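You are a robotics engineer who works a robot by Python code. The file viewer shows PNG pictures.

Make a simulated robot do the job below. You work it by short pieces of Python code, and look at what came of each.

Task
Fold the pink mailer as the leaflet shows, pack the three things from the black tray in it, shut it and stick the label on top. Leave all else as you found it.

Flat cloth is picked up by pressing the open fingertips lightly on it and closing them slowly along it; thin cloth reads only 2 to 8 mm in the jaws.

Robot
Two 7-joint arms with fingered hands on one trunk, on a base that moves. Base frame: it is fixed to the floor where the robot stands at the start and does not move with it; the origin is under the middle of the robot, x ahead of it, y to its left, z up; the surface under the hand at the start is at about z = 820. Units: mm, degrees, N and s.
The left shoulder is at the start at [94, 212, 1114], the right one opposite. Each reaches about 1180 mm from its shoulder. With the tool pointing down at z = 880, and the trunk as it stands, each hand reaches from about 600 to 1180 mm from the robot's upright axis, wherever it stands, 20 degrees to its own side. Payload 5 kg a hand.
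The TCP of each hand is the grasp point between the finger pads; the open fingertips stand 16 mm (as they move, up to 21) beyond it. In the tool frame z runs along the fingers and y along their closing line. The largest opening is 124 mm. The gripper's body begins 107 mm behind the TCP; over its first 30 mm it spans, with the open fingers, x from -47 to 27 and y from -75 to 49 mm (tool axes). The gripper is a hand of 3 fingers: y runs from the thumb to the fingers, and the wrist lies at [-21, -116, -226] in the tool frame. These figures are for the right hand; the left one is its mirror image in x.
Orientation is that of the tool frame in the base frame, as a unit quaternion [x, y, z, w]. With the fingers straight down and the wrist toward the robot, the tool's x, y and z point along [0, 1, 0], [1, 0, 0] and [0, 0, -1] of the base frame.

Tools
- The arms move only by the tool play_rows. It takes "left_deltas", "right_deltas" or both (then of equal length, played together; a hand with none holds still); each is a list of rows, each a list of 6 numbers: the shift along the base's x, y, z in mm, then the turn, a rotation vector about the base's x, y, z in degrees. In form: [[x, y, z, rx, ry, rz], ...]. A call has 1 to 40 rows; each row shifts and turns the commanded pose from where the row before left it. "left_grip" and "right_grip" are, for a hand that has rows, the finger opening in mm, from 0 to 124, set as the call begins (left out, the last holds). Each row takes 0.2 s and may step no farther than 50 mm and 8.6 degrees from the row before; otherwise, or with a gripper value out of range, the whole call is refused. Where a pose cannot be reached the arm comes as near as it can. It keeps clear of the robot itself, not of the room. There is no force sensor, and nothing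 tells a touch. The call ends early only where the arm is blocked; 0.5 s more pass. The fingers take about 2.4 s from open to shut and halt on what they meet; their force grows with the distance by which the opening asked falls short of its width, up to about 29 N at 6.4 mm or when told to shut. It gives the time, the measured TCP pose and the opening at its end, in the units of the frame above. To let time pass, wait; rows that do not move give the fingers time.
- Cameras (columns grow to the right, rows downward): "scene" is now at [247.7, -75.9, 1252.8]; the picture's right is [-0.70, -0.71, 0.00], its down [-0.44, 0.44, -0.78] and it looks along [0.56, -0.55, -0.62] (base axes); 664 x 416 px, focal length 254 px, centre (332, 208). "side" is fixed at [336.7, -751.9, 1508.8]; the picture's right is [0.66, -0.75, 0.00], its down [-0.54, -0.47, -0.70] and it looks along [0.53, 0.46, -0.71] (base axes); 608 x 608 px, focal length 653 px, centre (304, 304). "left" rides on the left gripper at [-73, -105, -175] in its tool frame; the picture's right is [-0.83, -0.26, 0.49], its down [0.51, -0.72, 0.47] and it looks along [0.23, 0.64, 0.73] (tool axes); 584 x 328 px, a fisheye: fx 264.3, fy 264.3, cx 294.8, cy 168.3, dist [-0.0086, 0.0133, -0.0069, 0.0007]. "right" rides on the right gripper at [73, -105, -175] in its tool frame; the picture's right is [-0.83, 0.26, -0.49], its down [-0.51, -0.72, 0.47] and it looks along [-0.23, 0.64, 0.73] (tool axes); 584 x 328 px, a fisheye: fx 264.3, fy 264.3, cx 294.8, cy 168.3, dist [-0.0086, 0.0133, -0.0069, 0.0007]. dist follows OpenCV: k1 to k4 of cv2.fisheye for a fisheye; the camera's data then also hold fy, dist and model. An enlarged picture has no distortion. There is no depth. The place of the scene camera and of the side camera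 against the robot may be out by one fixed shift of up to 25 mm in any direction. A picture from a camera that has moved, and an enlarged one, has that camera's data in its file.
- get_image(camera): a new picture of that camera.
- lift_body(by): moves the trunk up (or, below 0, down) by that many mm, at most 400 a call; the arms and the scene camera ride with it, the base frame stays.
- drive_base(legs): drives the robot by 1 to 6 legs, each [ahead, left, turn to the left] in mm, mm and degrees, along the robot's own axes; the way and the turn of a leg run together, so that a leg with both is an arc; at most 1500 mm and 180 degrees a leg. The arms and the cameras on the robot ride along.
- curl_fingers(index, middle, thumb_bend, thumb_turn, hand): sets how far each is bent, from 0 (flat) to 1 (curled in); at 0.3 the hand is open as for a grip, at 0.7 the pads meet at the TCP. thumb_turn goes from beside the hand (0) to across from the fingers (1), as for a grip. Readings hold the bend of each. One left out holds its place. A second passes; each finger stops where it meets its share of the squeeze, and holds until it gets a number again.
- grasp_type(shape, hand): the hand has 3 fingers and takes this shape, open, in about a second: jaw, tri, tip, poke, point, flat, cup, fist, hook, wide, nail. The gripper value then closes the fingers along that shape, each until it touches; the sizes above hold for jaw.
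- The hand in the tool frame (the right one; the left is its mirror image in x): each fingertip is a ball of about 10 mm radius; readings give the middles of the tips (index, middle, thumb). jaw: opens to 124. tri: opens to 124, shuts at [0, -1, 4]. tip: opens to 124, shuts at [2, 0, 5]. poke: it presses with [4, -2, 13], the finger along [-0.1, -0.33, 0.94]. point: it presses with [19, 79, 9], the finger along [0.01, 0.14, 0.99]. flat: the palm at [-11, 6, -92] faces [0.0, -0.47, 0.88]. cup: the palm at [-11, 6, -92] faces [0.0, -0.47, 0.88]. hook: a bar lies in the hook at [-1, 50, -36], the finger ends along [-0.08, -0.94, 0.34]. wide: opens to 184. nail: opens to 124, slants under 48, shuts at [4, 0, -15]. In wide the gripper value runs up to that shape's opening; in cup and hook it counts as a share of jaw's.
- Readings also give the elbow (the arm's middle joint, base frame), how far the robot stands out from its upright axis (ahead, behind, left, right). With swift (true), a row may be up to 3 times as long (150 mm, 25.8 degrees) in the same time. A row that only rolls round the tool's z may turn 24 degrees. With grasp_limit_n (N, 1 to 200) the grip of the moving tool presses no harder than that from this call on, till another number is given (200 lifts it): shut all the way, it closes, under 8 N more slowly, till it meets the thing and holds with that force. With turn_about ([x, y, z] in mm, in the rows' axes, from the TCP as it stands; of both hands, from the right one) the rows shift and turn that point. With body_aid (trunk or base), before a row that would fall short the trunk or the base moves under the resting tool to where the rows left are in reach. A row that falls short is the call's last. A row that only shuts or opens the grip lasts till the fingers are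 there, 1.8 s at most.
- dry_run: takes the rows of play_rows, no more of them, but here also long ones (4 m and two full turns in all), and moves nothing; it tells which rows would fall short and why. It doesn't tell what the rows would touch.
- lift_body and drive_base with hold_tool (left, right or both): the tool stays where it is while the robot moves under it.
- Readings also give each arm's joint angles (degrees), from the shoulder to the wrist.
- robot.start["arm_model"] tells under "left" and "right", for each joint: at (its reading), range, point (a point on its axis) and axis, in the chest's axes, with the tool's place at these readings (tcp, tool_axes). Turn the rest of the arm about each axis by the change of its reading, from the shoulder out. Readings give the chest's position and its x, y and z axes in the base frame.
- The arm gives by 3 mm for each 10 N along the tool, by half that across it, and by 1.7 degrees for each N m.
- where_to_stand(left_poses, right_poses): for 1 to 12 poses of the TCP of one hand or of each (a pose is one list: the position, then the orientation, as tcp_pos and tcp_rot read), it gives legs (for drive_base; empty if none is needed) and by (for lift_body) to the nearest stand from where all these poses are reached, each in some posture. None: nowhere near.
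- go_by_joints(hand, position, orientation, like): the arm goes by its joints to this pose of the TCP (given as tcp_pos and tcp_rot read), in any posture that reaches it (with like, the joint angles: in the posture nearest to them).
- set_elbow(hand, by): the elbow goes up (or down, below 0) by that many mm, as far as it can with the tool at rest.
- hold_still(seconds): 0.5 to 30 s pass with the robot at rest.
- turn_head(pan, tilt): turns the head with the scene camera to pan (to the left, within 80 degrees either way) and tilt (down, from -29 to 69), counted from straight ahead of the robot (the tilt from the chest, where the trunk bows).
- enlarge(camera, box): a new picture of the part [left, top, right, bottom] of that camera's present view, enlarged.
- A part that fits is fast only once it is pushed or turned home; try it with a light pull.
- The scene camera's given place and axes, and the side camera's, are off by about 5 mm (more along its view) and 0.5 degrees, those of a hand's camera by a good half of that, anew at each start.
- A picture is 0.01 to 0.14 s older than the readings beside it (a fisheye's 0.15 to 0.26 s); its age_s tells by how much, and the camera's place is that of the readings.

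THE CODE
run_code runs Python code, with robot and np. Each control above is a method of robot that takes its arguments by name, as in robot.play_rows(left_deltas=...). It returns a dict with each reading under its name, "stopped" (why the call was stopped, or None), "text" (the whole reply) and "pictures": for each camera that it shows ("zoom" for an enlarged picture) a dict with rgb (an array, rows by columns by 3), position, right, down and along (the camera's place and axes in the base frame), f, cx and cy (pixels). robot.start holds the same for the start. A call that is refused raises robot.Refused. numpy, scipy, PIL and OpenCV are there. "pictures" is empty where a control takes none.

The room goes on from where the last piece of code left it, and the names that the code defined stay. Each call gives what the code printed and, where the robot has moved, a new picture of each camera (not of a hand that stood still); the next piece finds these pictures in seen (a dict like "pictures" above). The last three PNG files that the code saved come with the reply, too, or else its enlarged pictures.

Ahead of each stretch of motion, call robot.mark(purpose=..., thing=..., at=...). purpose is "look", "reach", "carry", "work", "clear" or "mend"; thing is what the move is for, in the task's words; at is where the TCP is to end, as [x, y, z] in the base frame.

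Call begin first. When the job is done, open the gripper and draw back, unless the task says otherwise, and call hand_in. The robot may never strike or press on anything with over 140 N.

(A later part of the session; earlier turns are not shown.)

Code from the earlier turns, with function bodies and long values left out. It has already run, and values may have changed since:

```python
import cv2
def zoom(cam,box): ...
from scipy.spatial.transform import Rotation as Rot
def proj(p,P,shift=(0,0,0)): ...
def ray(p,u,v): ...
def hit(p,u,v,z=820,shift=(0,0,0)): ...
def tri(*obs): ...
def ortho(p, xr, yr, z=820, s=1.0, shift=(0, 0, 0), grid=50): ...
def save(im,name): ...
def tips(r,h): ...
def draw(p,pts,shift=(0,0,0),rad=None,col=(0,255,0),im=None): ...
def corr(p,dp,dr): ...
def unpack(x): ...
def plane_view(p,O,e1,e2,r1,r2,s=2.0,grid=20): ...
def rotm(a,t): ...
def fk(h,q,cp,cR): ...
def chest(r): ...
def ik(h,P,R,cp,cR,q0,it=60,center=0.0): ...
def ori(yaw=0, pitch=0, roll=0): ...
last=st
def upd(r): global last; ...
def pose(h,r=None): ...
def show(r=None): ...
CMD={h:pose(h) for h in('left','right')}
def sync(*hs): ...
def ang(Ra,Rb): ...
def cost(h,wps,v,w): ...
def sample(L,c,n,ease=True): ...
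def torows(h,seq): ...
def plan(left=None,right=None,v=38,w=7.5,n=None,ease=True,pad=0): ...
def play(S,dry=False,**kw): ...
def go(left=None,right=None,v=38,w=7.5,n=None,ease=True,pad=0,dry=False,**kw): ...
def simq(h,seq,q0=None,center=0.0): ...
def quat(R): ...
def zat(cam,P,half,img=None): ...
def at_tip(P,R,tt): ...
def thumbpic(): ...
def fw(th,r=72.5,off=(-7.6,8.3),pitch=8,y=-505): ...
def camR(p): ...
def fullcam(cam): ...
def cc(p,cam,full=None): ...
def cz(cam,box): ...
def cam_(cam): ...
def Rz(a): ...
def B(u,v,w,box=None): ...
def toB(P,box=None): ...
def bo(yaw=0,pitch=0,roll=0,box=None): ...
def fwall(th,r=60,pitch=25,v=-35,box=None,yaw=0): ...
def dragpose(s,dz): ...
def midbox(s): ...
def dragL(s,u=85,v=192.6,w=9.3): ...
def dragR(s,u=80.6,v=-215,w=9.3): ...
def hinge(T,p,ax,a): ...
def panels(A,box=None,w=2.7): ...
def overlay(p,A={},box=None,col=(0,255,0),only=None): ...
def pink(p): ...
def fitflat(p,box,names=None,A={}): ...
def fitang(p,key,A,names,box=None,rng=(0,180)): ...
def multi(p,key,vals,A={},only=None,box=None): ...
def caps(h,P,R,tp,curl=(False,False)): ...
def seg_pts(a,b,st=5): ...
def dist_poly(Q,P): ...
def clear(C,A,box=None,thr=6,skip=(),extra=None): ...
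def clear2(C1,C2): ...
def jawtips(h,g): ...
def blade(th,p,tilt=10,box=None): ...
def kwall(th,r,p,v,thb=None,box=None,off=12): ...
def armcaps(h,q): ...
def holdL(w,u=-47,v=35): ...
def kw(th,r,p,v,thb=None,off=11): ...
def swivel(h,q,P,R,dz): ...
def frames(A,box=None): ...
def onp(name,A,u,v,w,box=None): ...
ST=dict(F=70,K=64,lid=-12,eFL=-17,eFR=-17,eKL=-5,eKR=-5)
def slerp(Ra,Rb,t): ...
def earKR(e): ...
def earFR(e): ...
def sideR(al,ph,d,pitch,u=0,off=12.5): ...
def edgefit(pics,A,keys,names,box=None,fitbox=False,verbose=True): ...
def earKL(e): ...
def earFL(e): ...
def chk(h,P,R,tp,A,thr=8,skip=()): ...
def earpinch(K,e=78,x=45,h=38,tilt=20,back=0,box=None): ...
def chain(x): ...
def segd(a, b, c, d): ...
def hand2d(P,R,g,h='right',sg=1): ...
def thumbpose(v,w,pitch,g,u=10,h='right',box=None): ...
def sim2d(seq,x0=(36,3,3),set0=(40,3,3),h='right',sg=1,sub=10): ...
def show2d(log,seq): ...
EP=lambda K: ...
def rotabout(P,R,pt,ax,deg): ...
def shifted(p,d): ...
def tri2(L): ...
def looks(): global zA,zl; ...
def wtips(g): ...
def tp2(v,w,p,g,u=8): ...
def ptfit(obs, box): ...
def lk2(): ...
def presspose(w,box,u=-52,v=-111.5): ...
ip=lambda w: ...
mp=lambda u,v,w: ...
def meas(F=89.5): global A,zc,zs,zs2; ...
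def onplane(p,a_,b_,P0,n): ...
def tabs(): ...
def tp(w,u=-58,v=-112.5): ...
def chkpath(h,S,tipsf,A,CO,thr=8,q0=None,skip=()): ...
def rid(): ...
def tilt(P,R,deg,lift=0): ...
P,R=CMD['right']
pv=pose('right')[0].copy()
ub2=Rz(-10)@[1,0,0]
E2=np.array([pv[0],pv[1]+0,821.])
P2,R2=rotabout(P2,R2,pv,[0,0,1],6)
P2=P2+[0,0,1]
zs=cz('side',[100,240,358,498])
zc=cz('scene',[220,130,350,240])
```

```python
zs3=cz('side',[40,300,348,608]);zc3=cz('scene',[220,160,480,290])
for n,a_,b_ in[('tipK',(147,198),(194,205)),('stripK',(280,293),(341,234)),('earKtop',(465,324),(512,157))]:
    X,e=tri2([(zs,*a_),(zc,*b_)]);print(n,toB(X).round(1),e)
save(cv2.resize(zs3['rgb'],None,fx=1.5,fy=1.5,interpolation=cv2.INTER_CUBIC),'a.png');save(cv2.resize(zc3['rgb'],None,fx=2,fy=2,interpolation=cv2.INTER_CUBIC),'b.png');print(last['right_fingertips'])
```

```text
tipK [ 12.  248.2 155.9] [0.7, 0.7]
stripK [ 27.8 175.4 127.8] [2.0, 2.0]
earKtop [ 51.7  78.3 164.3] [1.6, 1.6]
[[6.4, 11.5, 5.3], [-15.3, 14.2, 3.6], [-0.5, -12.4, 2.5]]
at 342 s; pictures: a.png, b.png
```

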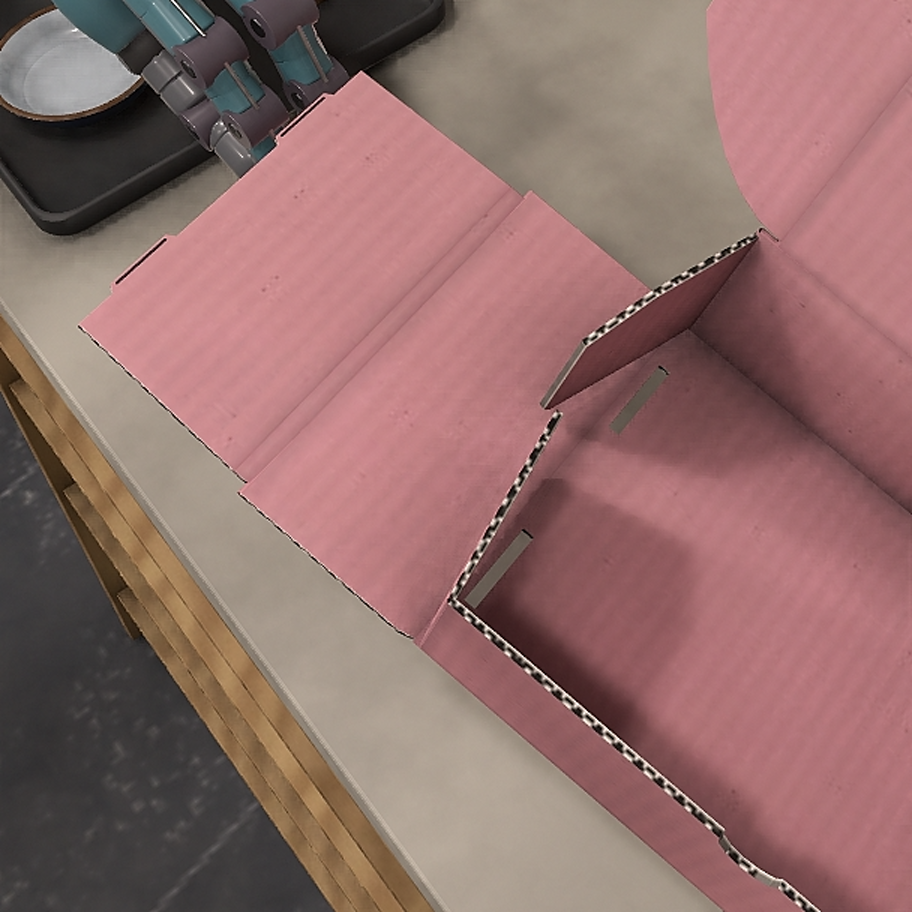

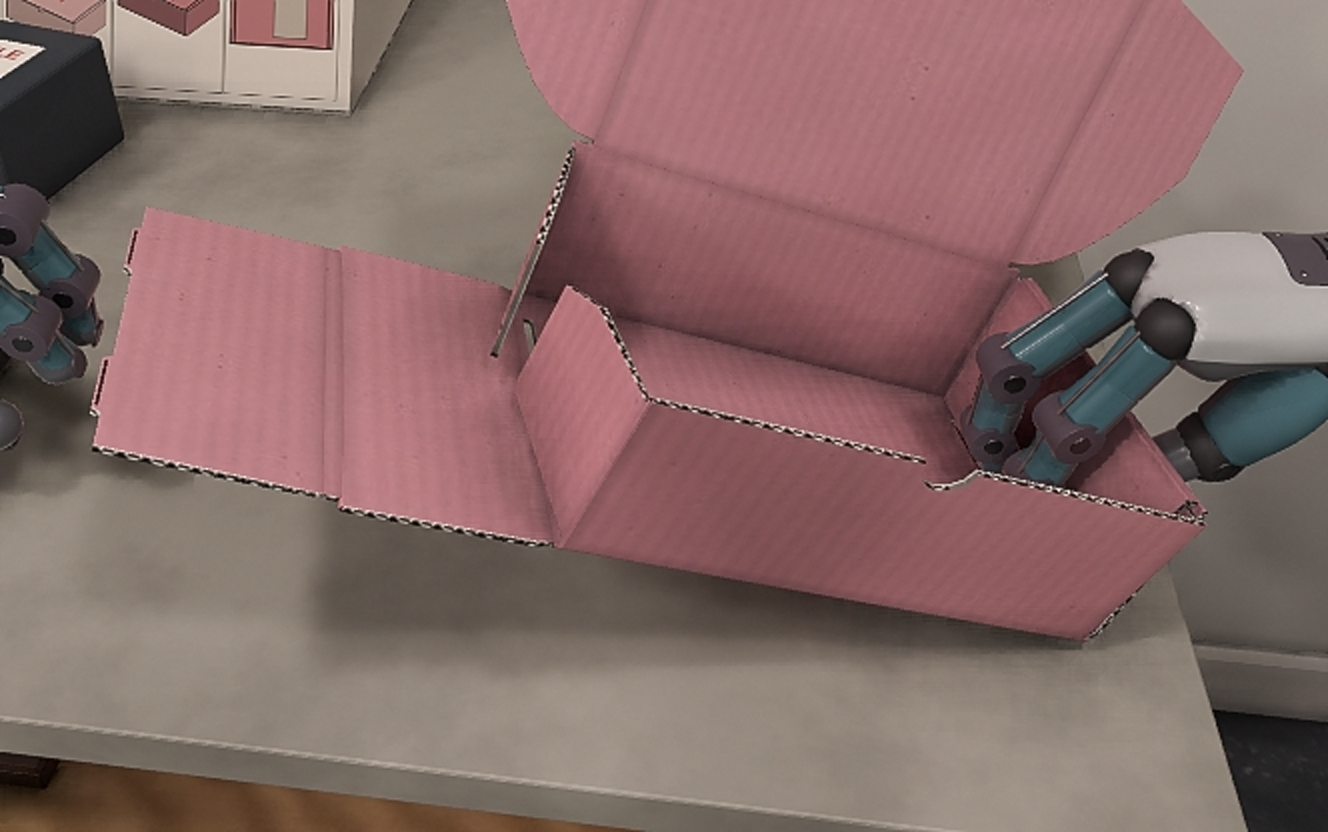

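```python
from scipy.optimize import least_squares
obs=[(zs3,79/1.5,326/1.5,(-71,272,2.7)),(zs3,361/1.5,71/1.5,(71,272,2.7)),(zs3,238/1.5,492/1.5,(-78,193,2.7)),(zs3,529/1.5,191/1.5,(78,193,2.7)),(zs3,690/1.5,328/1.5,(76.5,114.5,2.7)),
 (zc3,93/2,445/2,(-71,272,2.7)),(zc3,146/2,208/2,(71,272,2.7)),(zc3,339/2,505/2,(-78,193,2.7)),(zc3,342/2,247/2,(78,193,2.7)),(zc3,556/2,547/2,(-79,117,0)),(zc3,1084/2,641/2,(-79,-118,0)),(zc3,944/2,394/2,(76.5,-110,2.7))]
def f(x):
    R=Rot.from_euler('ZXY',x[3:6],degrees=True).as_matrix();o=[]
    for p,a_,b_,q in obs:
        q=np.array(q,float)
        if q[1]>150:q[2]-=(q[1]-118)*np.radians(x[6])
        o.append((proj(p,x[:3]+R@q)-[a_,b_])/p['f']*600)
    return np.concatenate(o)
s=least_squares(f,[560,-543,860,8,22,0,1]);print(s.x.round(1),np.abs(s.fun).max().round(1))
Rb=Rot.from_euler('ZXY',s.x[3:6],degrees=True).as_matrix();cb=s.x[:3]
print([(cb+Rb@q).round(1) for q in([-78,-119.5,0],[78,-119.5,0],[0,-119.5,0],[0,272,0])])
print([(Rb.T@(np.array(t)-cb)).round() for t in tips(last,'right')]);print((Rb.T@pose('right')[1]).round(2))
```

```text
[ 560.  -555.2  874.5    7.5   22.3    1.5    0.8] 3.2
[array([ 497.3, -675.7,  831.1]), array([ 651.7, -653.8,  827.2]), array([ 574.5, -664.8,  829.2]), array([ 527.2, -305.7,  977.8])]
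[array([ -11., -101.,   13.]), array([  10., -101.,   16.]), array([  -7., -126.,   12.])]
[[-1.   0.1  0.1]
 [ 0.1  1.   0.2]
 [-0.1  0.2 -1. ]]
at 342 s; pictures: none, as the robot has not moved
```

```python
P,R=CMD['right'];pv=pose('right')[0].copy()
P2,R2=rotabout(P,R,pv,[0,0,1],-7);P2=P2+[12,0,-4]
print([(P2+R2@t).round() for t in last['right_fingertips']])
BOX=dict(c=np.array([588.,-546.,821]),a=-1.0)
PU=thumbpose(-236,34,48,40,u=0,h='left')
robot.mark(purpose='reach',thing='pink mailer left side panel',at=PU[0].round().tolist())
r=go(left=[thumbpose(-300,38,48,40,u=0,h='left'),PU],right=[(P2,R2)],v=16)
zs3=cz('side',[40,300,348,608]);zc3=cz('scene',[220,160,480,290])
save(cv2.resize(zs3['rgb'],None,fx=1.5,fy=1.5,interpolation=cv2.INTER_CUBIC),'a.png');save(cv2.resize(zc3['rgb'],None,fx=2,fy=2,interpolation=cv2.INTER_CUBIC),'b.png');print(last['right_fingertips']);show()
```

```text
[array([ 577., -657.,  844.]), array([ 599., -658.,  846.]), array([ 581., -679.,  833.])]
left at [ 594.8 -326.6  879.6] err [ 3.   1.2 -1.1] rot err 0.6 grip 36.4
right at [ 579.4 -668.3  844.4] err [-2.3  1.4  2.7] rot err 0.3 grip 6.4
[[9.4, 10.0, 4.2], [-15.9, 14.2, 4.2], [-0.6, -11.9, 2.7]]
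left [ 594.8 -326.6  879.6] grip 36.4 wide [0.57, 0.57, 0.58, 1.0] q [ 129.   57. -118.   93.   11.   57.   64.] elb [ 269.  121. 1122.] 
   tips [[585.0, -348.7, 898.2], [610.2, -350.7, 899.1], [595.1, -308.5, 855.1]]
right [ 579.4 -668.3  844.4] grip 6.4 jaw [0.7, 0.68, 0.68, 1.0] q [ 63.  46. -20. 100. 114. -73. -59.] elb [  173. -1016.   840.] 
   tips [[571.3, -656.6, 846.6], [596.9, -656.0, 848.2], [578.8, -676.8, 835.6]]
t 344.0 base [-106.4, -467.9, 0.0] chest [-33.2, -469.2, 1130.1]
at 344 s; pictures: scene, right, left, side, a.png, b.png
```

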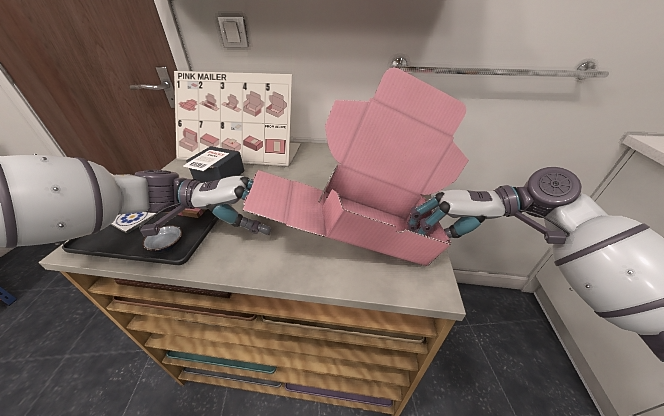

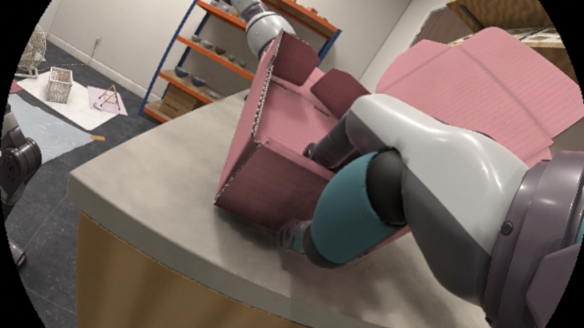

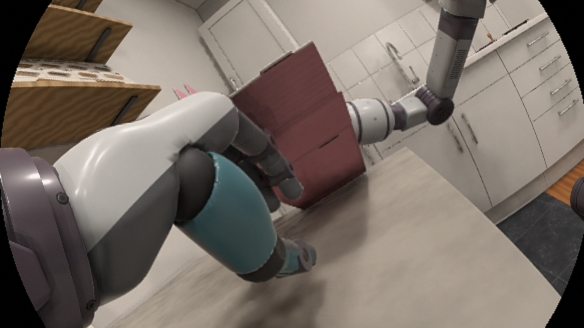

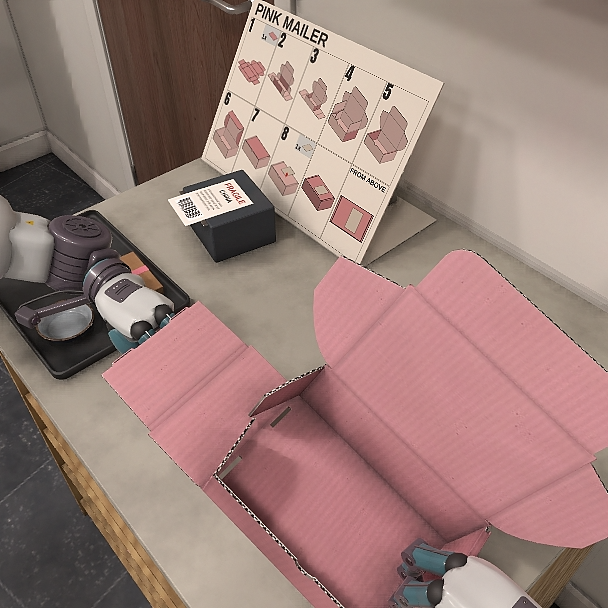

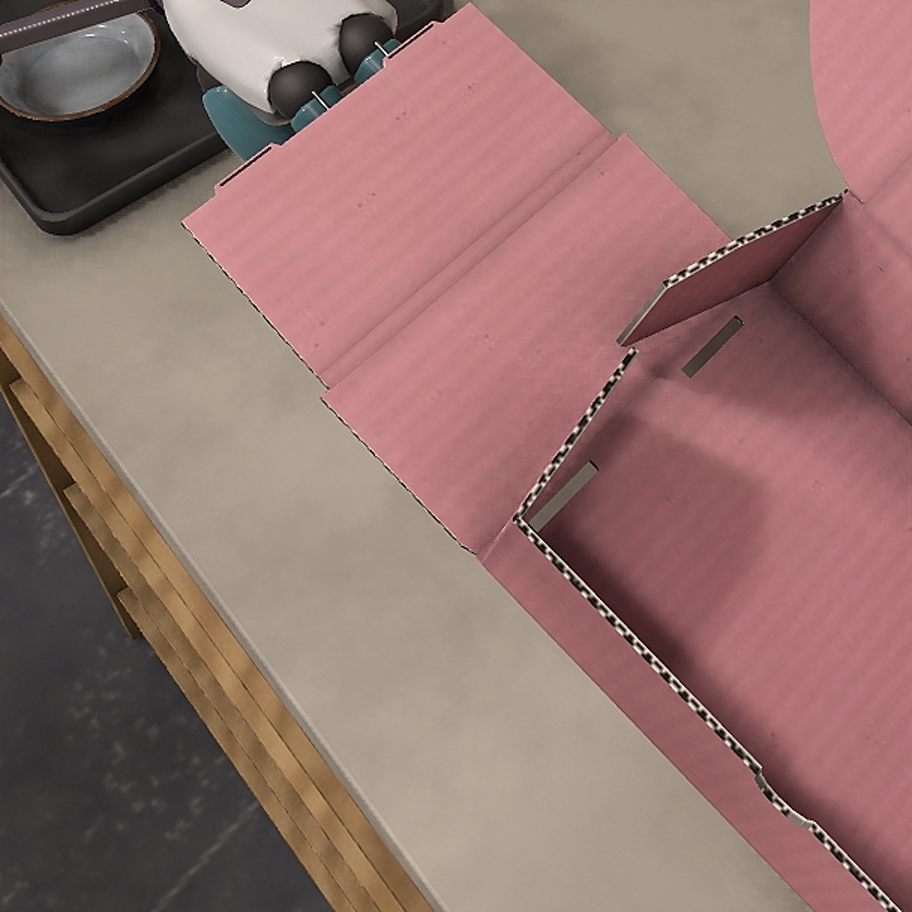

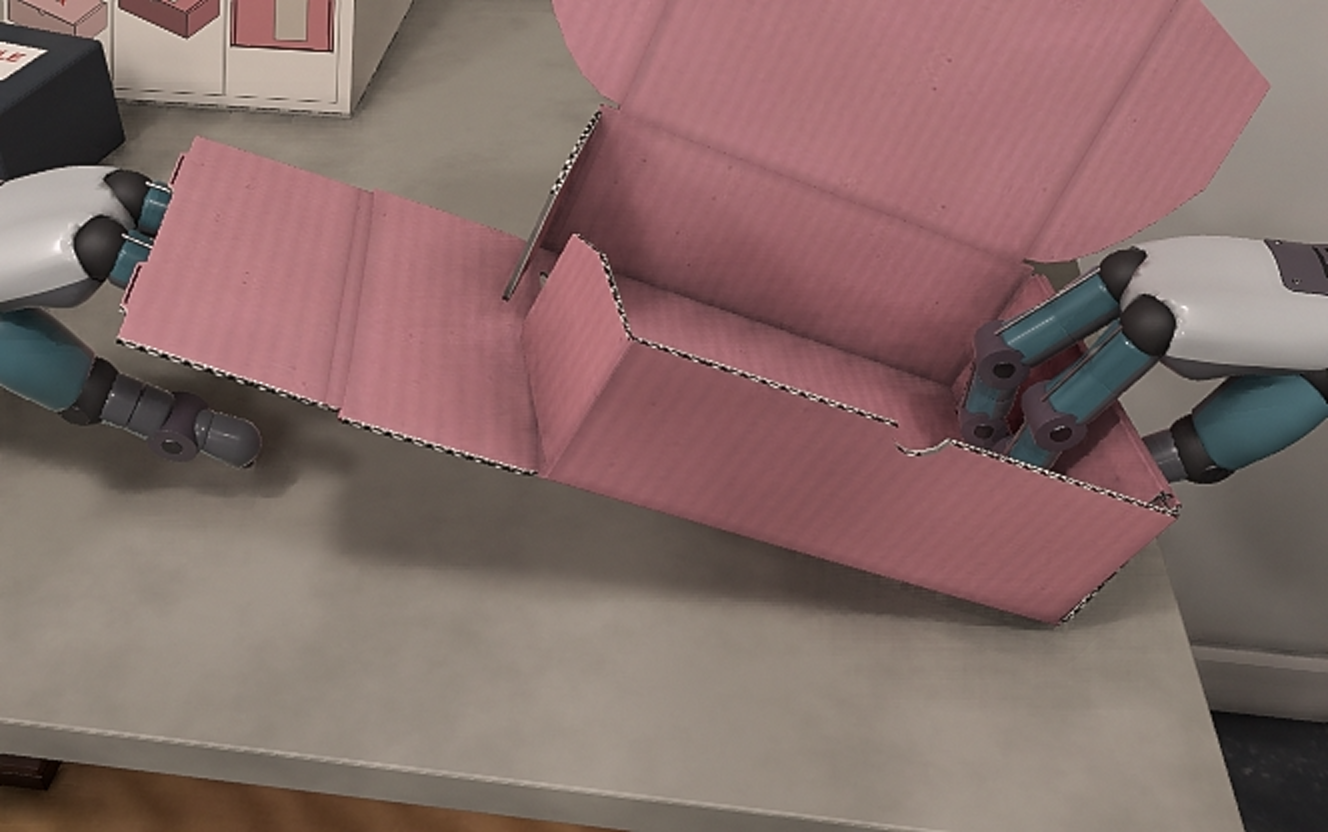

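```python
obs=[(zs3,182/1.5,222/1.5,(-71,272,2.7)),(zs3,470/1.5,2/1.5,(71,272,2.7)),(zs3,320/1.5,398/1.5,(-78,193,2.7)),(zs3,623/1.5,133/1.5,(78,193,2.7)),(zs3,772/1.5,283/1.5,(76.5,114.5,2.7)),
 (zc3,118/2,338/2,(-71,272,2.7)),(zc3,194/2,137/2,(71,272,2.7)),(zc3,338/2,415/2,(-78,193,2.7)),(zc3,374/2,191/2,(78,193,2.7)),(zc3,543/2,477/2,(-79,117,0)),(zc3,1055/2,625/2,(-79,-118,0)),(zc3,952/2,385/2,(76.5,-110,2.7))]
s=least_squares(f,[580,-543,860,0,22,0,1]);print(s.x.round(1),np.abs(s.fun).max().round(1))
Rb=Rot.from_euler('ZXY',s.x[3:6],degrees=True).as_matrix();cb=s.x[:3]
print([(cb+Rb@q).round(1) for q in([-78,-119.5,0],[78,-119.5,0],[0,-119.5,0],[0,272,0])])
print([(Rb.T@(np.array(t)-cb)).round() for t in tips(last,'right')]);print((Rb.T@pose('right')[1]).round(2));print([(Rb.T@(np.array(t)-cb)).round() for t in tips(last,'left')])
```

```text
[ 583.2 -556.4  873.7    1.9   24.     1.9    1. ] 3.4
[array([ 508.9, -669.1,  827.5]), array([ 664.7, -661.9,  822.7]), array([ 586.8, -665.5,  825.1]), array([ 575.1, -308. ,  984.3])]
[array([ -16., -102.,   15.]), array([  10., -102.,   18.]), array([  -9., -125.,   14.])]
[[-1.   0.1  0.1]
 [ 0.1  1.   0.1]
 [-0.1  0.2 -1. ]]
[array([ 11., 200., -62.]), array([ 36., 197., -59.]), array([  24.,  218., -117.])]
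at 344 s; pictures: none, as the robot has not moved
```

```python
BOX=dict(c=np.array([582.8,-546.,821]),a=1.9);ub=Rz(BOX['a'])@[1,0,0];EDGE=B(0,-119.5,0)
def fpose(v,w,pitch,g,u=-2,tl=0):
    P,R=at_tip(B(u,v,w),bo(90,pitch,0),np.mean(jawtips('right',g)[:2],axis=0));return rotabout(P,R,EDGE,ub,tl)
G=96
Wa=fpose(-40,20,-7,G,tl=20)
Wb=[fpose(-39,13,-6,G,tl=14),fpose(-39,12,-4,G,tl=7),fpose(-39,9,-3,G,tl=0)]
Sa=plan(right=[Wa],n=10,ease=False)['right']
def tchk(P,R,g,tl):
    P2,R2=rotabout(P,R,EDGE,ub,-tl);return clear(caps('right',P2,R2,jawtips('right',g)),ST,thr=4,skip=('table',)),round(min(toB(P+R@t)[2] for t in jawtips('right',g)))
for i,(P,R) in enumerate(Sa):
    for rate in(40,60): print(i,toB(P).round(),tchk(P,R,min(G,7+rate*0.2*(i+1)),24 if i==0 else 21),end=' | ')
    print()
for (P,R),tl in zip(Wb,(14,7,0)): print(toB(P).round(),tchk(P,R,G,tl))
print([(q.round(),round(e,1),round(m)) for q,e,m,el in simq('right',[Wa]+Wb)])
```

```text
0 [  -5. -122.   22.] ({'middletip-iR': 3, 'thumbtip-eFR': 3, 'thumbtip-oR': 0}, 10) | 0 [  -5. -122.   22.] ({'thumbtip-oR': 1}, 8) | 
1 [  -5. -121.   24.] ({'thumbtip-oR': 3}, 10) | 1 [  -5. -121.   24.] ({}, 8) | 
2 [  -5. -119.   26.] ({}, 10) | 2 [  -5. -119.   26.] ({}, 8) | 
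3 [  -6. -118.   28.] ({}, 11) | 3 [  -6. -118.   28.] ({}, 8) | 
4 [  -6. -116.   29.] ({}, 12) | 4 [  -6. -116.   29.] ({}, 8) | 
5 [  -6. -115.   31.] ({}, 14) | 5 [  -6. -115.   31.] ({}, 9) | 
6 [  -6. -114.   33.] ({}, 15) | 6 [  -6. -114.   33.] ({}, 11) | 
7 [  -6. -112.   35.] ({}, 17) | 7 [  -6. -112.   35.] ({}, 14) | 
8 [  -6. -111.   36.] ({}, 19) | 8 [  -6. -111.   36.] ({}, 17) | 
9 [  -6. -109.   38.] ({}, 22) | 9 [  -6. -109.   38.] ({}, 21) | 
[  -6. -103.   29.] ({'indextip-floor': 1, 'middletip-floor': 1}, 17)
[ -6. -99.  24.] ({'indextip-floor': 0, 'middletip-floor': 0}, 17)
[ -6. -97.  17.] ({'indextip-floor': -3, 'middletip-floor': -3}, 9)
[(array([ 79.,  47., -32., 101., 104., -84., -52.]), np.float64(0.0), 31), (array([ 81.,  46., -35., 102., 100., -85., -50.]), np.float64(0.0), 30), (array([ 83.,  45., -38., 103.,  96., -87., -47.]), np.float64(0.0), 28), (array([ 85.,  45., -41., 104.,  91., -89., -45.]), np.float64(0.0), 26)]
at 344 s; pictures: none, as the robot has not moved
```

```python
P0,R0_=CMD['right']
ts=[0.16,0.32,0.47,0.6,0.71,0.8,0.88,0.95,1.0]
Sa=[(P0+(Wa[0]-P0)*t,slerp(R0_,Wa[1],t)) for t in ts]
sv=CMD['right'];CMD['right']=Wa;Sb=plan(right=Wb,n=9)['right'];CMD['right']=sv
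robot.mark(purpose='work',thing='pink mailer left side wall',at=Wb[-1][0].round().tolist())
r=play({'right':Sa+Sb},right_grip=G)
show();print([toB(t).round(0) for t in tips(last,'left')],[toB(t).round(0) for t in tips(last,'right')])
zs3=cz('side',[90,300,398,608]);zc3=cz('scene',[220,160,480,290])
save(cv2.resize(zs3['rgb'],None,fx=1.5,fy=1.5,interpolation=cv2.INTER_CUBIC),'a.png');save(cv2.resize(zc3['rgb'],None,fx=2,fy=2,interpolation=cv2.INTER_CUBIC),'b.png')
```

```text
right at [ 579.2 -640.3  853.1] err [-0.8  2.5 14.8] rot err 2.7 grip 95.6
left [ 591.8 -324.2  878.2] grip 37.8 wide [0.57, 0.6, 0.58, 1.0] q [ 131.   57. -120.   94.   13.   57.   64.] elb [ 272.  125. 1127.] 
   tips [[582.3, -346.4, 896.9], [606.4, -344.0, 895.5], [591.8, -306.1, 853.7]]
right [ 579.2 -640.3  853.1] grip 95.6 jaw [0.4, 0.4, 0.38, 0.99] q [ 85.  44. -39. 104.  93. -89. -45.] elb [  277. -1001.   907.] 
   tips [[569.0, -585.5, 847.9], [593.5, -583.7, 847.7], [581.3, -699.3, 849.3]]
t 348.1 base [-106.5, -467.9, 0.0] chest [-33.8, -468.5, 1125.6]
[array([  6., 200.,  76.]), array([ 30., 201.,  75.]), array([ 17., 239.,  33.])] [array([-15., -39.,  27.]), array([  9., -38.,  27.]), array([  -7., -153.,   28.])]
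at 348 s; pictures: scene, right, side, a.png, b.png
```

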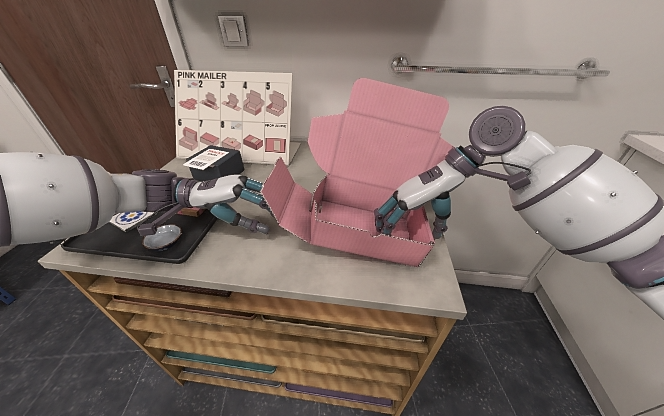

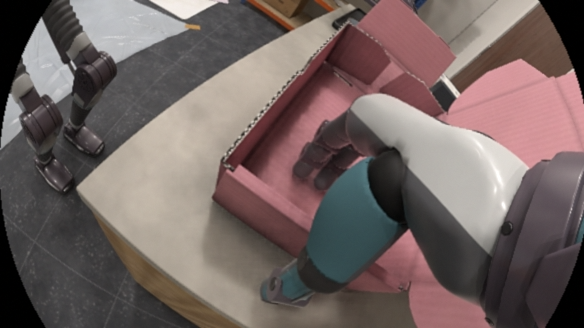

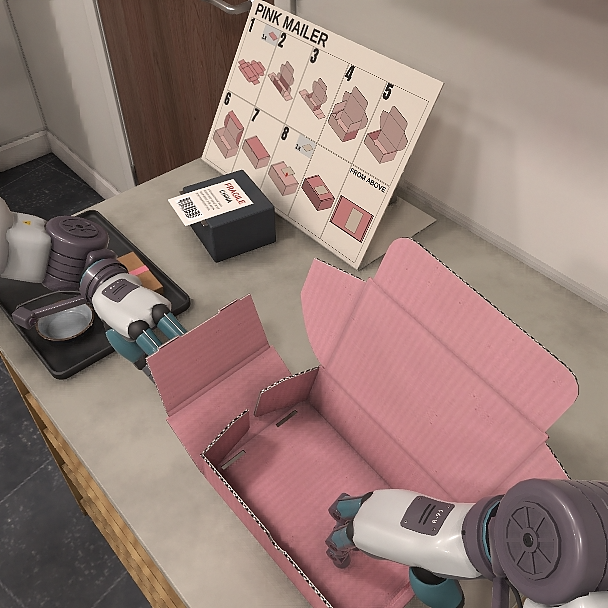

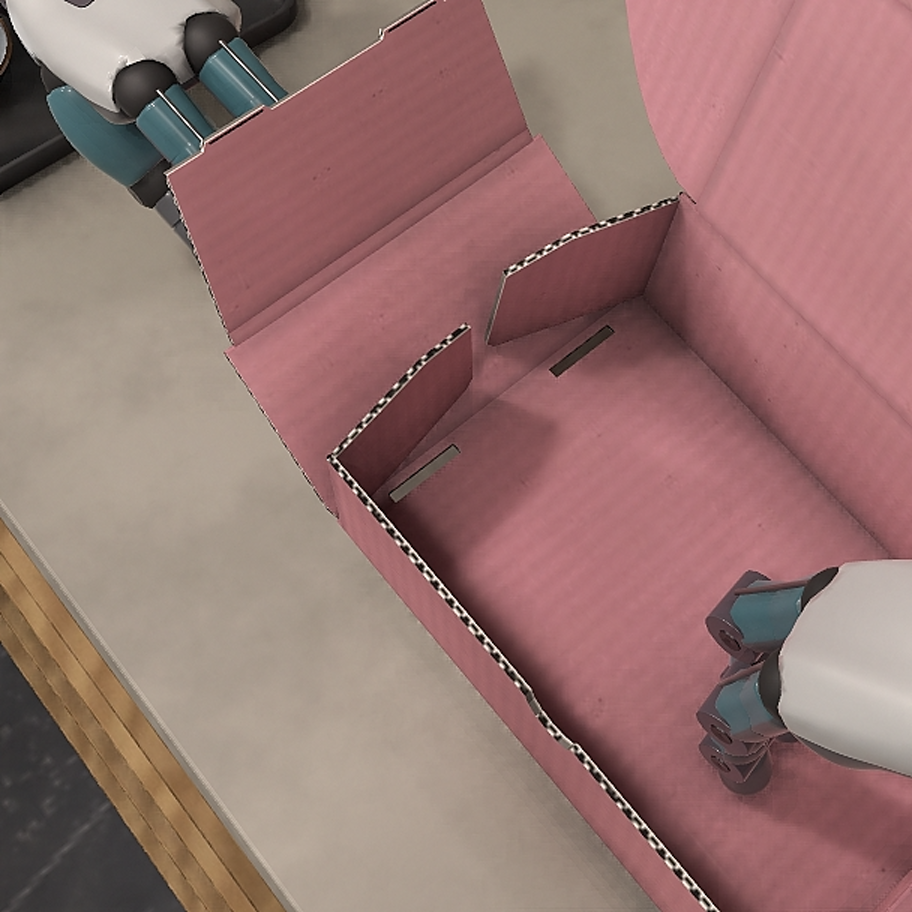

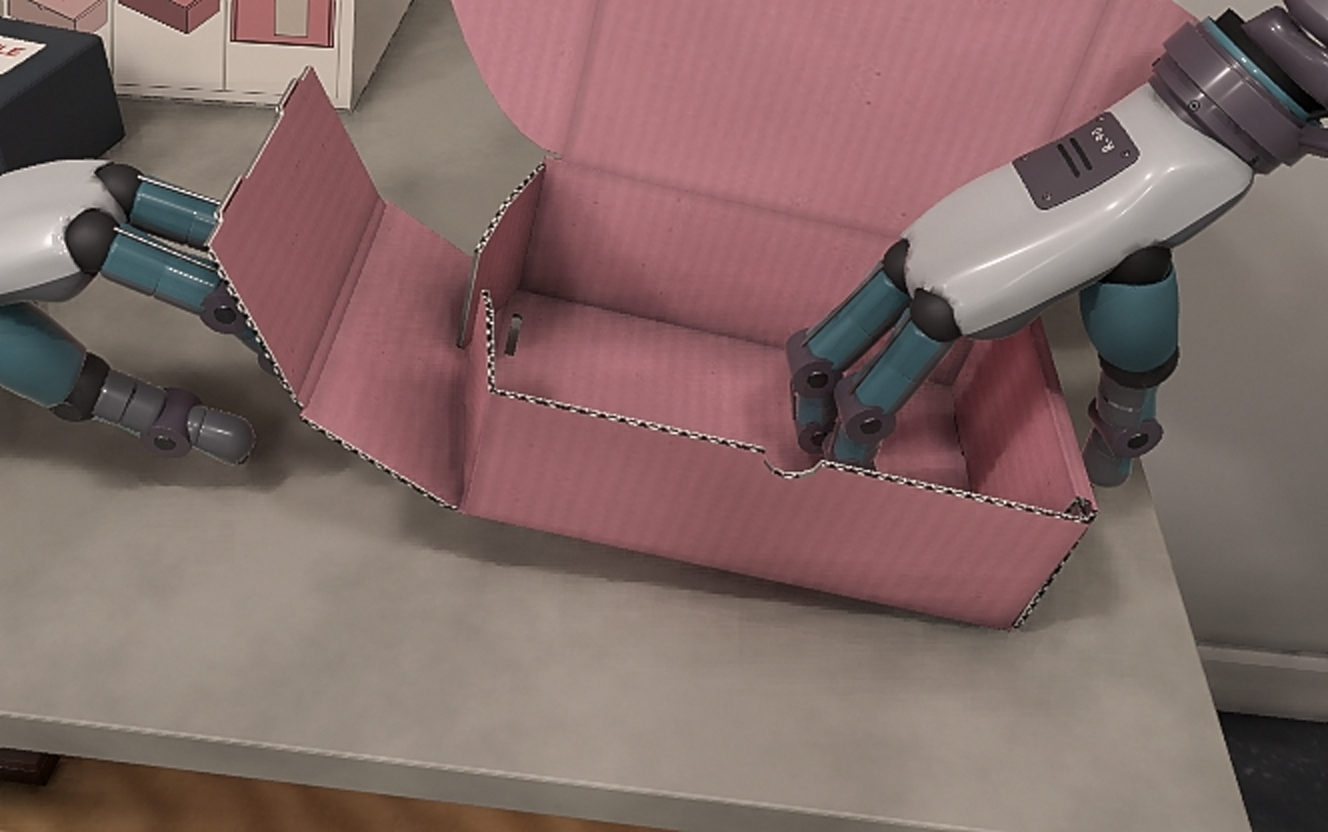

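```python
def mir(v,w,p,g): return (*thumbpose(-v,w,p,g,u=0,h='right'),g)
keys=[(236,34,48,38),(205,34,48,38),(178,42,48,38),(152,52,48,38),(137,58,48,38),(131.5,59,48,40),(131.5,56,38,40),(131.5,52,28,42),(131.5,46,18,42),(131.5,38,10,40),(131.5,28,3,36),(131,20,0,28),(130.5,18,0,16)]
seq=[mir(*k) for k in keys]
log=sim2d(seq,x0=(45,12,12),set0=(20,4,4));show2d(log,seq)
```

```text
1 [  -0. -188.   59.] [64. 10.  6.] [('indextip', 'i', 4, 0.1)]
2 [  -0. -161.   67.] [83. 10.  5.] [('indextip', 's', 6, 0.0), ('indextip', 'i', 0, 0.1)]
3 [  -0. -135.   77.] [90. 42. 19.] [('indextip', 'i', 7, 0.2)]
4 [   0. -120.   83.] [83. 44. 36.] [('thumbtip', 'o', 58, 0.0), ('indextip', 'i', 30, 0.1)]
5 [  -0. -114.   85.] [88. 39. 32.] [('thumbtip', 'o', 57, 0.1), ('indextip', 'i', 31, 0.1)]
6 [  -0. -110.   78.] [88. 50. 42.] [('thumbtip', 'o', 55, 0.1), ('indextip', 'i', 32, 0.1)]
7 [  -0. -105.   71.] [88. 57. 51.] [('thumbtip', 'o', 51, 0.1), ('indextip', 'i', 37, 0.1)]
8 [   0. -102.   60.] [88. 65. 60.] [('thumbtip', 'o', 45, 0.2), ('indextip', 'i', 44, 0.1)]
9 [  -0. -102.   47.] [87. 72. 69.] [('thumbtip', 'o', 37, 0.2), ('indextip', 'i', 52, 0.1)]
10 [   0. -103.   34.] [86. 78. 76.] [('thumbtip', 'o', 27, 0.3), ('indextip', 'i', 63, 0.1)]
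11 [  -0. -106.   24.] [87. 82. 81.] [('thumb2', 'o', 75, 0.1), ('thumb2', 's', 0, 0.1), ('indextip', 'i', 66, 0.1)]
12 [   0. -112.   22.] [86. 87. 86.] [('thumbtip', 'o', 17, 0.5), ('indextip', 'i', 63, 0.1)]
at 348 s; pictures: a.png
```

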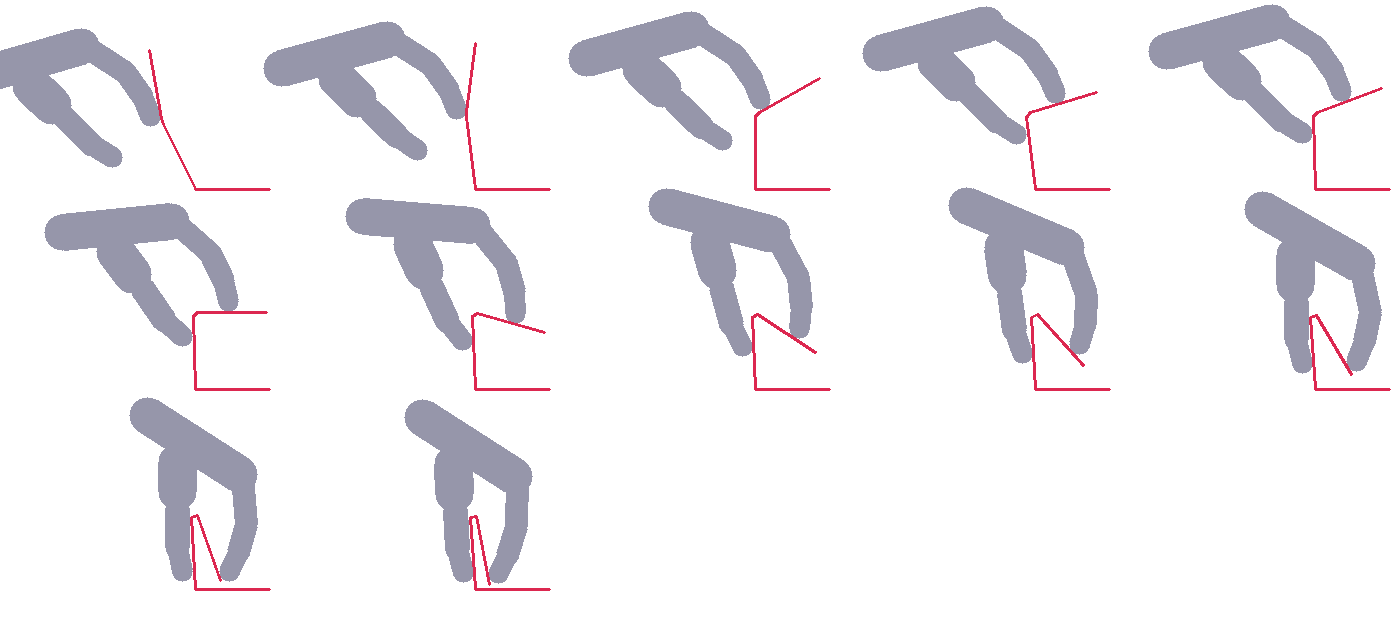

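```python
keys=[(236,34,48,38),(205,42,48,38),(180,56,50,38),(165,61,50,38),(150,62,50,38),(137,61,48,38),(131.5,59,48,40),(131.5,56,38,40),(131.5,52,28,42),(131.5,46,18,42),(131.5,38,10,40),(131.5,28,3,36),(131,20,0,28),(130.5,18,0,16)]
seq=[mir(*k) for k in keys]
log=sim2d(seq,x0=(45,12,12),set0=(20,4,4));show2d(log,seq)
LW=[thumbpose(-v,w,p,g,u=0,h='left') for v,w,p,g in keys]
print([(q.round(),round(e,1),round(m)) for q,e,m,el in simq('left',LW[1:7])])
CR=caps('right',*pose('right'),last['right_fingertips'])
print([clear2(caps('left',P,R,jawtips('left',k[3])),CR) for (P,R),k in zip(LW,keys)])
```

```text
1 [  -0. -188.   67.] [64. 12.  9.] [('indextip', 'i', 10, 0.1)]
2 [   0. -164.   82.] [76. 17. 13.] [('indextip', 'i', 16, 0.1)]
3 [   0. -149.   87.] [80. 26. 19.] [('indextip', 'i', 20, 0.1)]
4 [   0. -134.   88.] [72. 43. 36.] [('indextip', 'i', 36, 0.1)]
5 [   0. -120.   86.] [83. 41. 34.] [('thumbtip', 'o', 61, 0.0), ('indextip', 'i', 32, 0.1)]
6 [  -0. -114.   85.] [88. 39. 33.] [('thumbtip', 'o', 57, 0.1), ('indextip', 'i', 31, 0.1)]
7 [  -0. -110.   78.] [88. 49. 42.] [('thumbtip', 'o', 55, 0.1), ('indextip', 'i', 32, 0.1)]
8 [  -0. -105.   71.] [88. 57. 51.] [('thumbtip', 'o', 51, 0.1), ('indextip', 'i', 37, 0.1)]
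9 [   0. -102.   60.] [88. 65. 60.] [('thumbtip', 'o', 45, 0.2), ('indextip', 'i', 44, 0.1)]
10 [  -0. -102.   47.] [87. 72. 69.] [('thumbtip', 'o', 37, 0.2), ('indextip', 'i', 52, 0.1)]
11 [   0. -103.   34.] [86. 78. 76.] [('thumbtip', 'o', 27, 0.3), ('indextip', 'i', 63, 0.1)]
12 [  -0. -106.   24.] [87. 82. 81.] [('thumb2', 'o', 75, 0.1), ('thumb2', 's', 0, 0.1), ('indextip', 'i', 66, 0.1)]
13 [   0. -112.   22.] [86. 87. 86.] [('thumbtip', 'o', 17, 0.5), ('indextip', 'i', 63, 0.1)]
[(array([ 132.,   58., -119.,  100.,   15.,   48.,   63.]), np.float64(0.0), 28), (array([ 131.,   56., -117.,  101.,   17.,   47.,   62.]), np.float64(0.0), 30), (array([ 131.,   55., -117.,  102.,   18.,   45.,   62.]), np.float64(0.0), 30), (array([ 130.,   54., -116.,  102.,   18.,   44.,   61.]), np.float64(0.0), 31), (array([ 132.,   53., -117.,  103.,   17.,   41.,   62.]), np.float64(0.0), 30), (array([ 131.,   52., -117.,  103.,   18.,   41.,   62.]), np.float64(0.0), 30)]
[(211, 'middletip', 'middle2'), (180, 'indextip', 'index1'), (158, 'indextip', 'index1'), (144, 'indextip', 'index2'), (129, 'indextip', 'index1'), (115, 'middletip', 'middle2'), (108, 'middletip', 'middle2'), (99, 'indextip', 'index1'), (91, 'indextip', 'index1'), (82, 'index2', 'index2'), (78, 'index2', 'index2'), (73, 'index1', 'index1'), (76, 'index1', 'index2'), (87, 'index2', 'index2')]
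at 348 s; pictures: a.png
```

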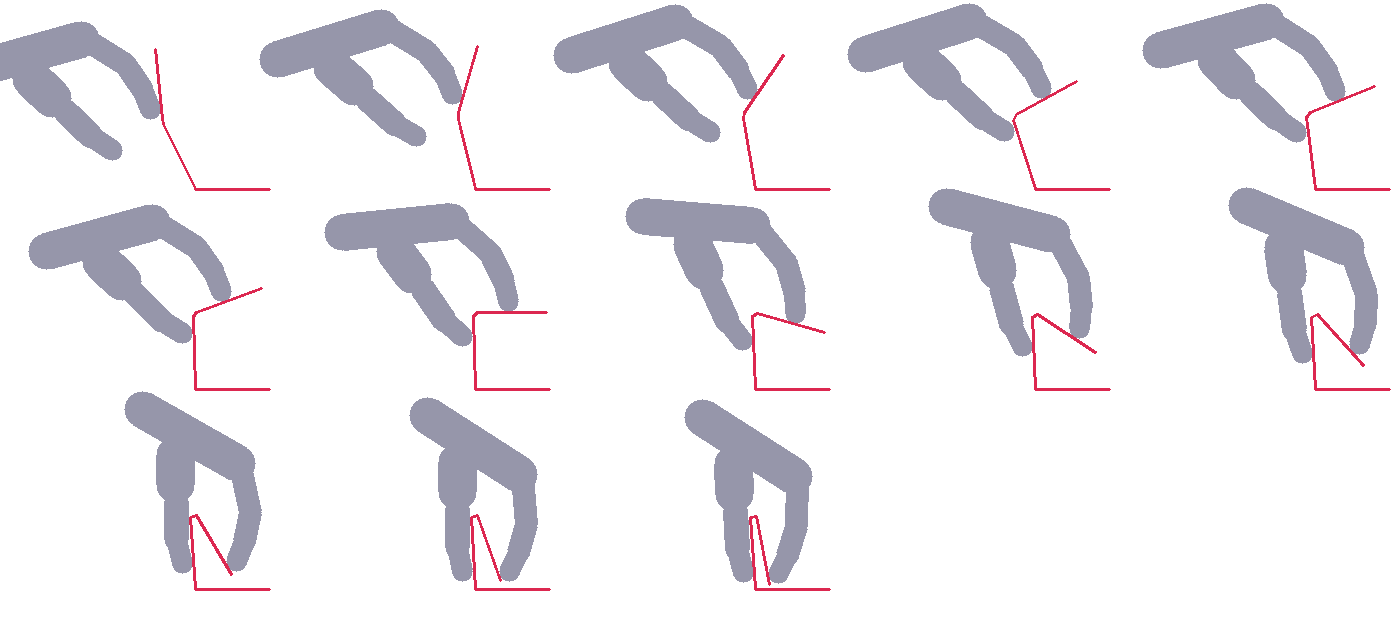

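```python
robot.mark(purpose='work',thing='pink mailer left side wall',at=LW[4][0].round().tolist())
r=go(left=LW[1:4],v=12)
print('right err',(pose('right')[0]-CMD['right'][0]).round(1));print([toB(t).round(0) for t in tips(last,'left')],[toB(t).round(0) for t in tips(last,'right')])
def lkL():
    global zs3,zc3
    zs3=cz('side',[130,330,370,570]);zc3=cz('scene',[260,170,460,280])
    save(cv2.resize(zs3['rgb'],None,fx=1.5,fy=1.5,interpolation=cv2.INTER_CUBIC),'a.png');save(cv2.resize(zc3['rgb'],None,fx=2,fy=2,interpolation=cv2.INTER_CUBIC),'b.png')
lkL()
```

```text
left at [ 577.2 -395.5  908.2] err [-0.7  1.8  0.6] rot err 0.8 grip 38.5
right err [-0.9  2.3  2.3]
[array([ -9., 129., 106.]), array([ 15., 127., 106.]), array([ -1., 168.,  62.])] [array([-16., -37.,  12.]), array([  7., -39.,  13.]), array([  -7., -153.,   18.])]
at 351 s; pictures: scene, right, left, side, a.png, b.png
```

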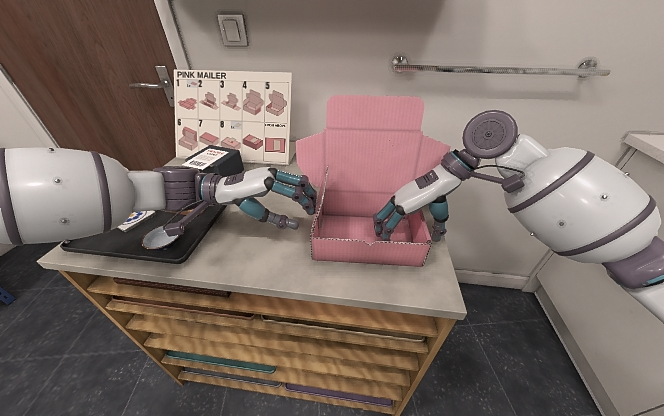

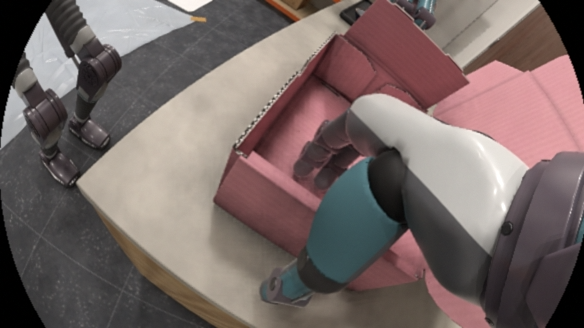

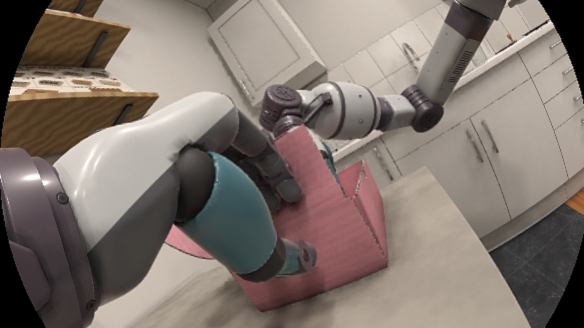

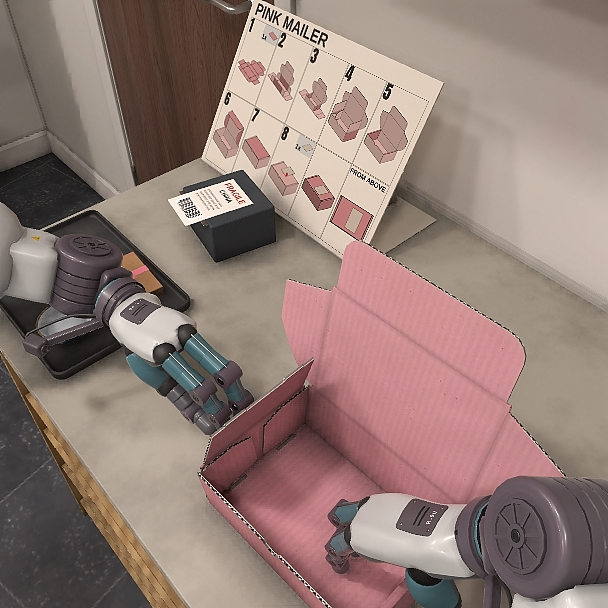

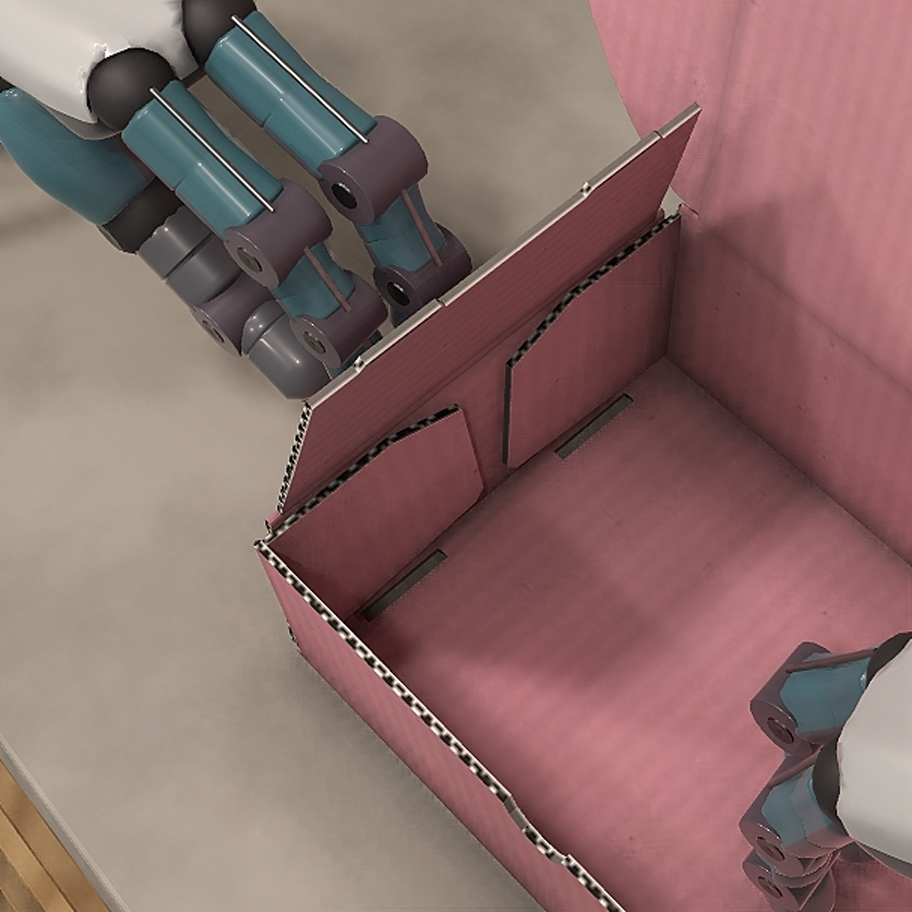

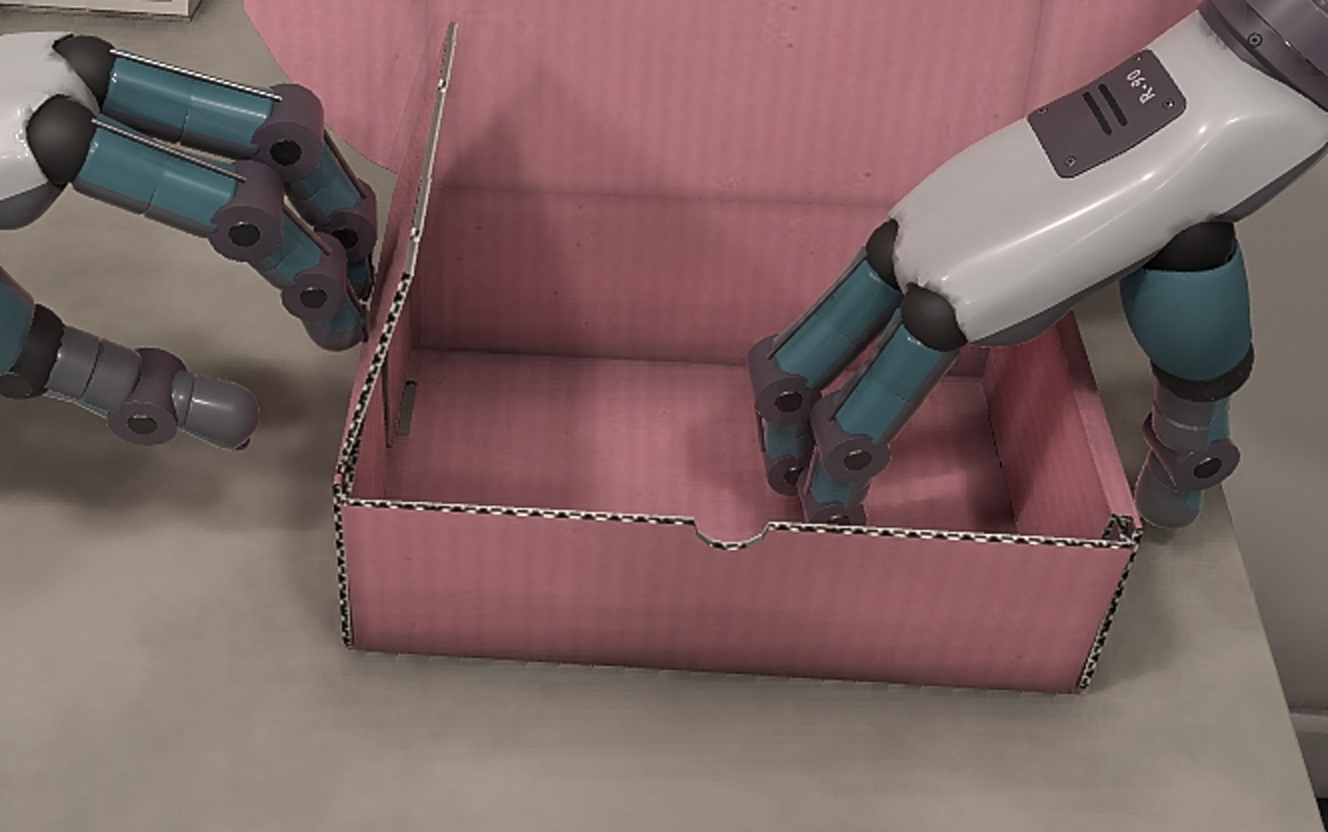

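```python
b=ptfit([(zs3,594/1.5,426/1.5,(40.5,111.4,2.7)),(zs3,405/1.5,585/1.5,(-40.5,111.4,2.7)),(zs3,668/1.5,356/1.5,(76.5,114.5,2.7)),(zc3,1082/2,692/2,(-78,-119,0)),(zc3,345/2,648/2,(-78,119,0)),(zc3,407/2,408/2,(40.5,111.4,2.7))],BOX)
BOX=b;ST.update(oL=89,sL=12,iL=9,eFL=88,eKL=88)
save(np.hstack([overlay(zs3,ST,BOX),cv2.resize(overlay(zc3,ST,BOX),(970,608))]),'d.png')
print([toB(t).round(0) for t in tips(last,'left')],[toB(t).round(0) for t in tips(last,'right')])
z4=zat('left',B(-78,119,45),50);save(z4['rgb'],'c.png')
for q in([-78,119.5,0],[-78,119.5,76],[78,119.5,0]):print(proj(z4,B(*q)))
```

```text
[ 597.3 -544.    -4. ] [ 0.3  1.7  0.8  1.6  0.3  0.8 -0.8 -1.4  0.9 -1.  -1.5 -1.6]
[array([-36., 124., 106.]), array([-12., 125., 106.]), array([-32., 164.,  62.])] [array([-26., -42.,  12.]), array([ -3., -41.,  13.]), array([  -5., -156.,   18.])]
[400.  496.9]
[169.  115.9]
[-297.8  772.3]
at 351 s; pictures: d.png, c.png
```

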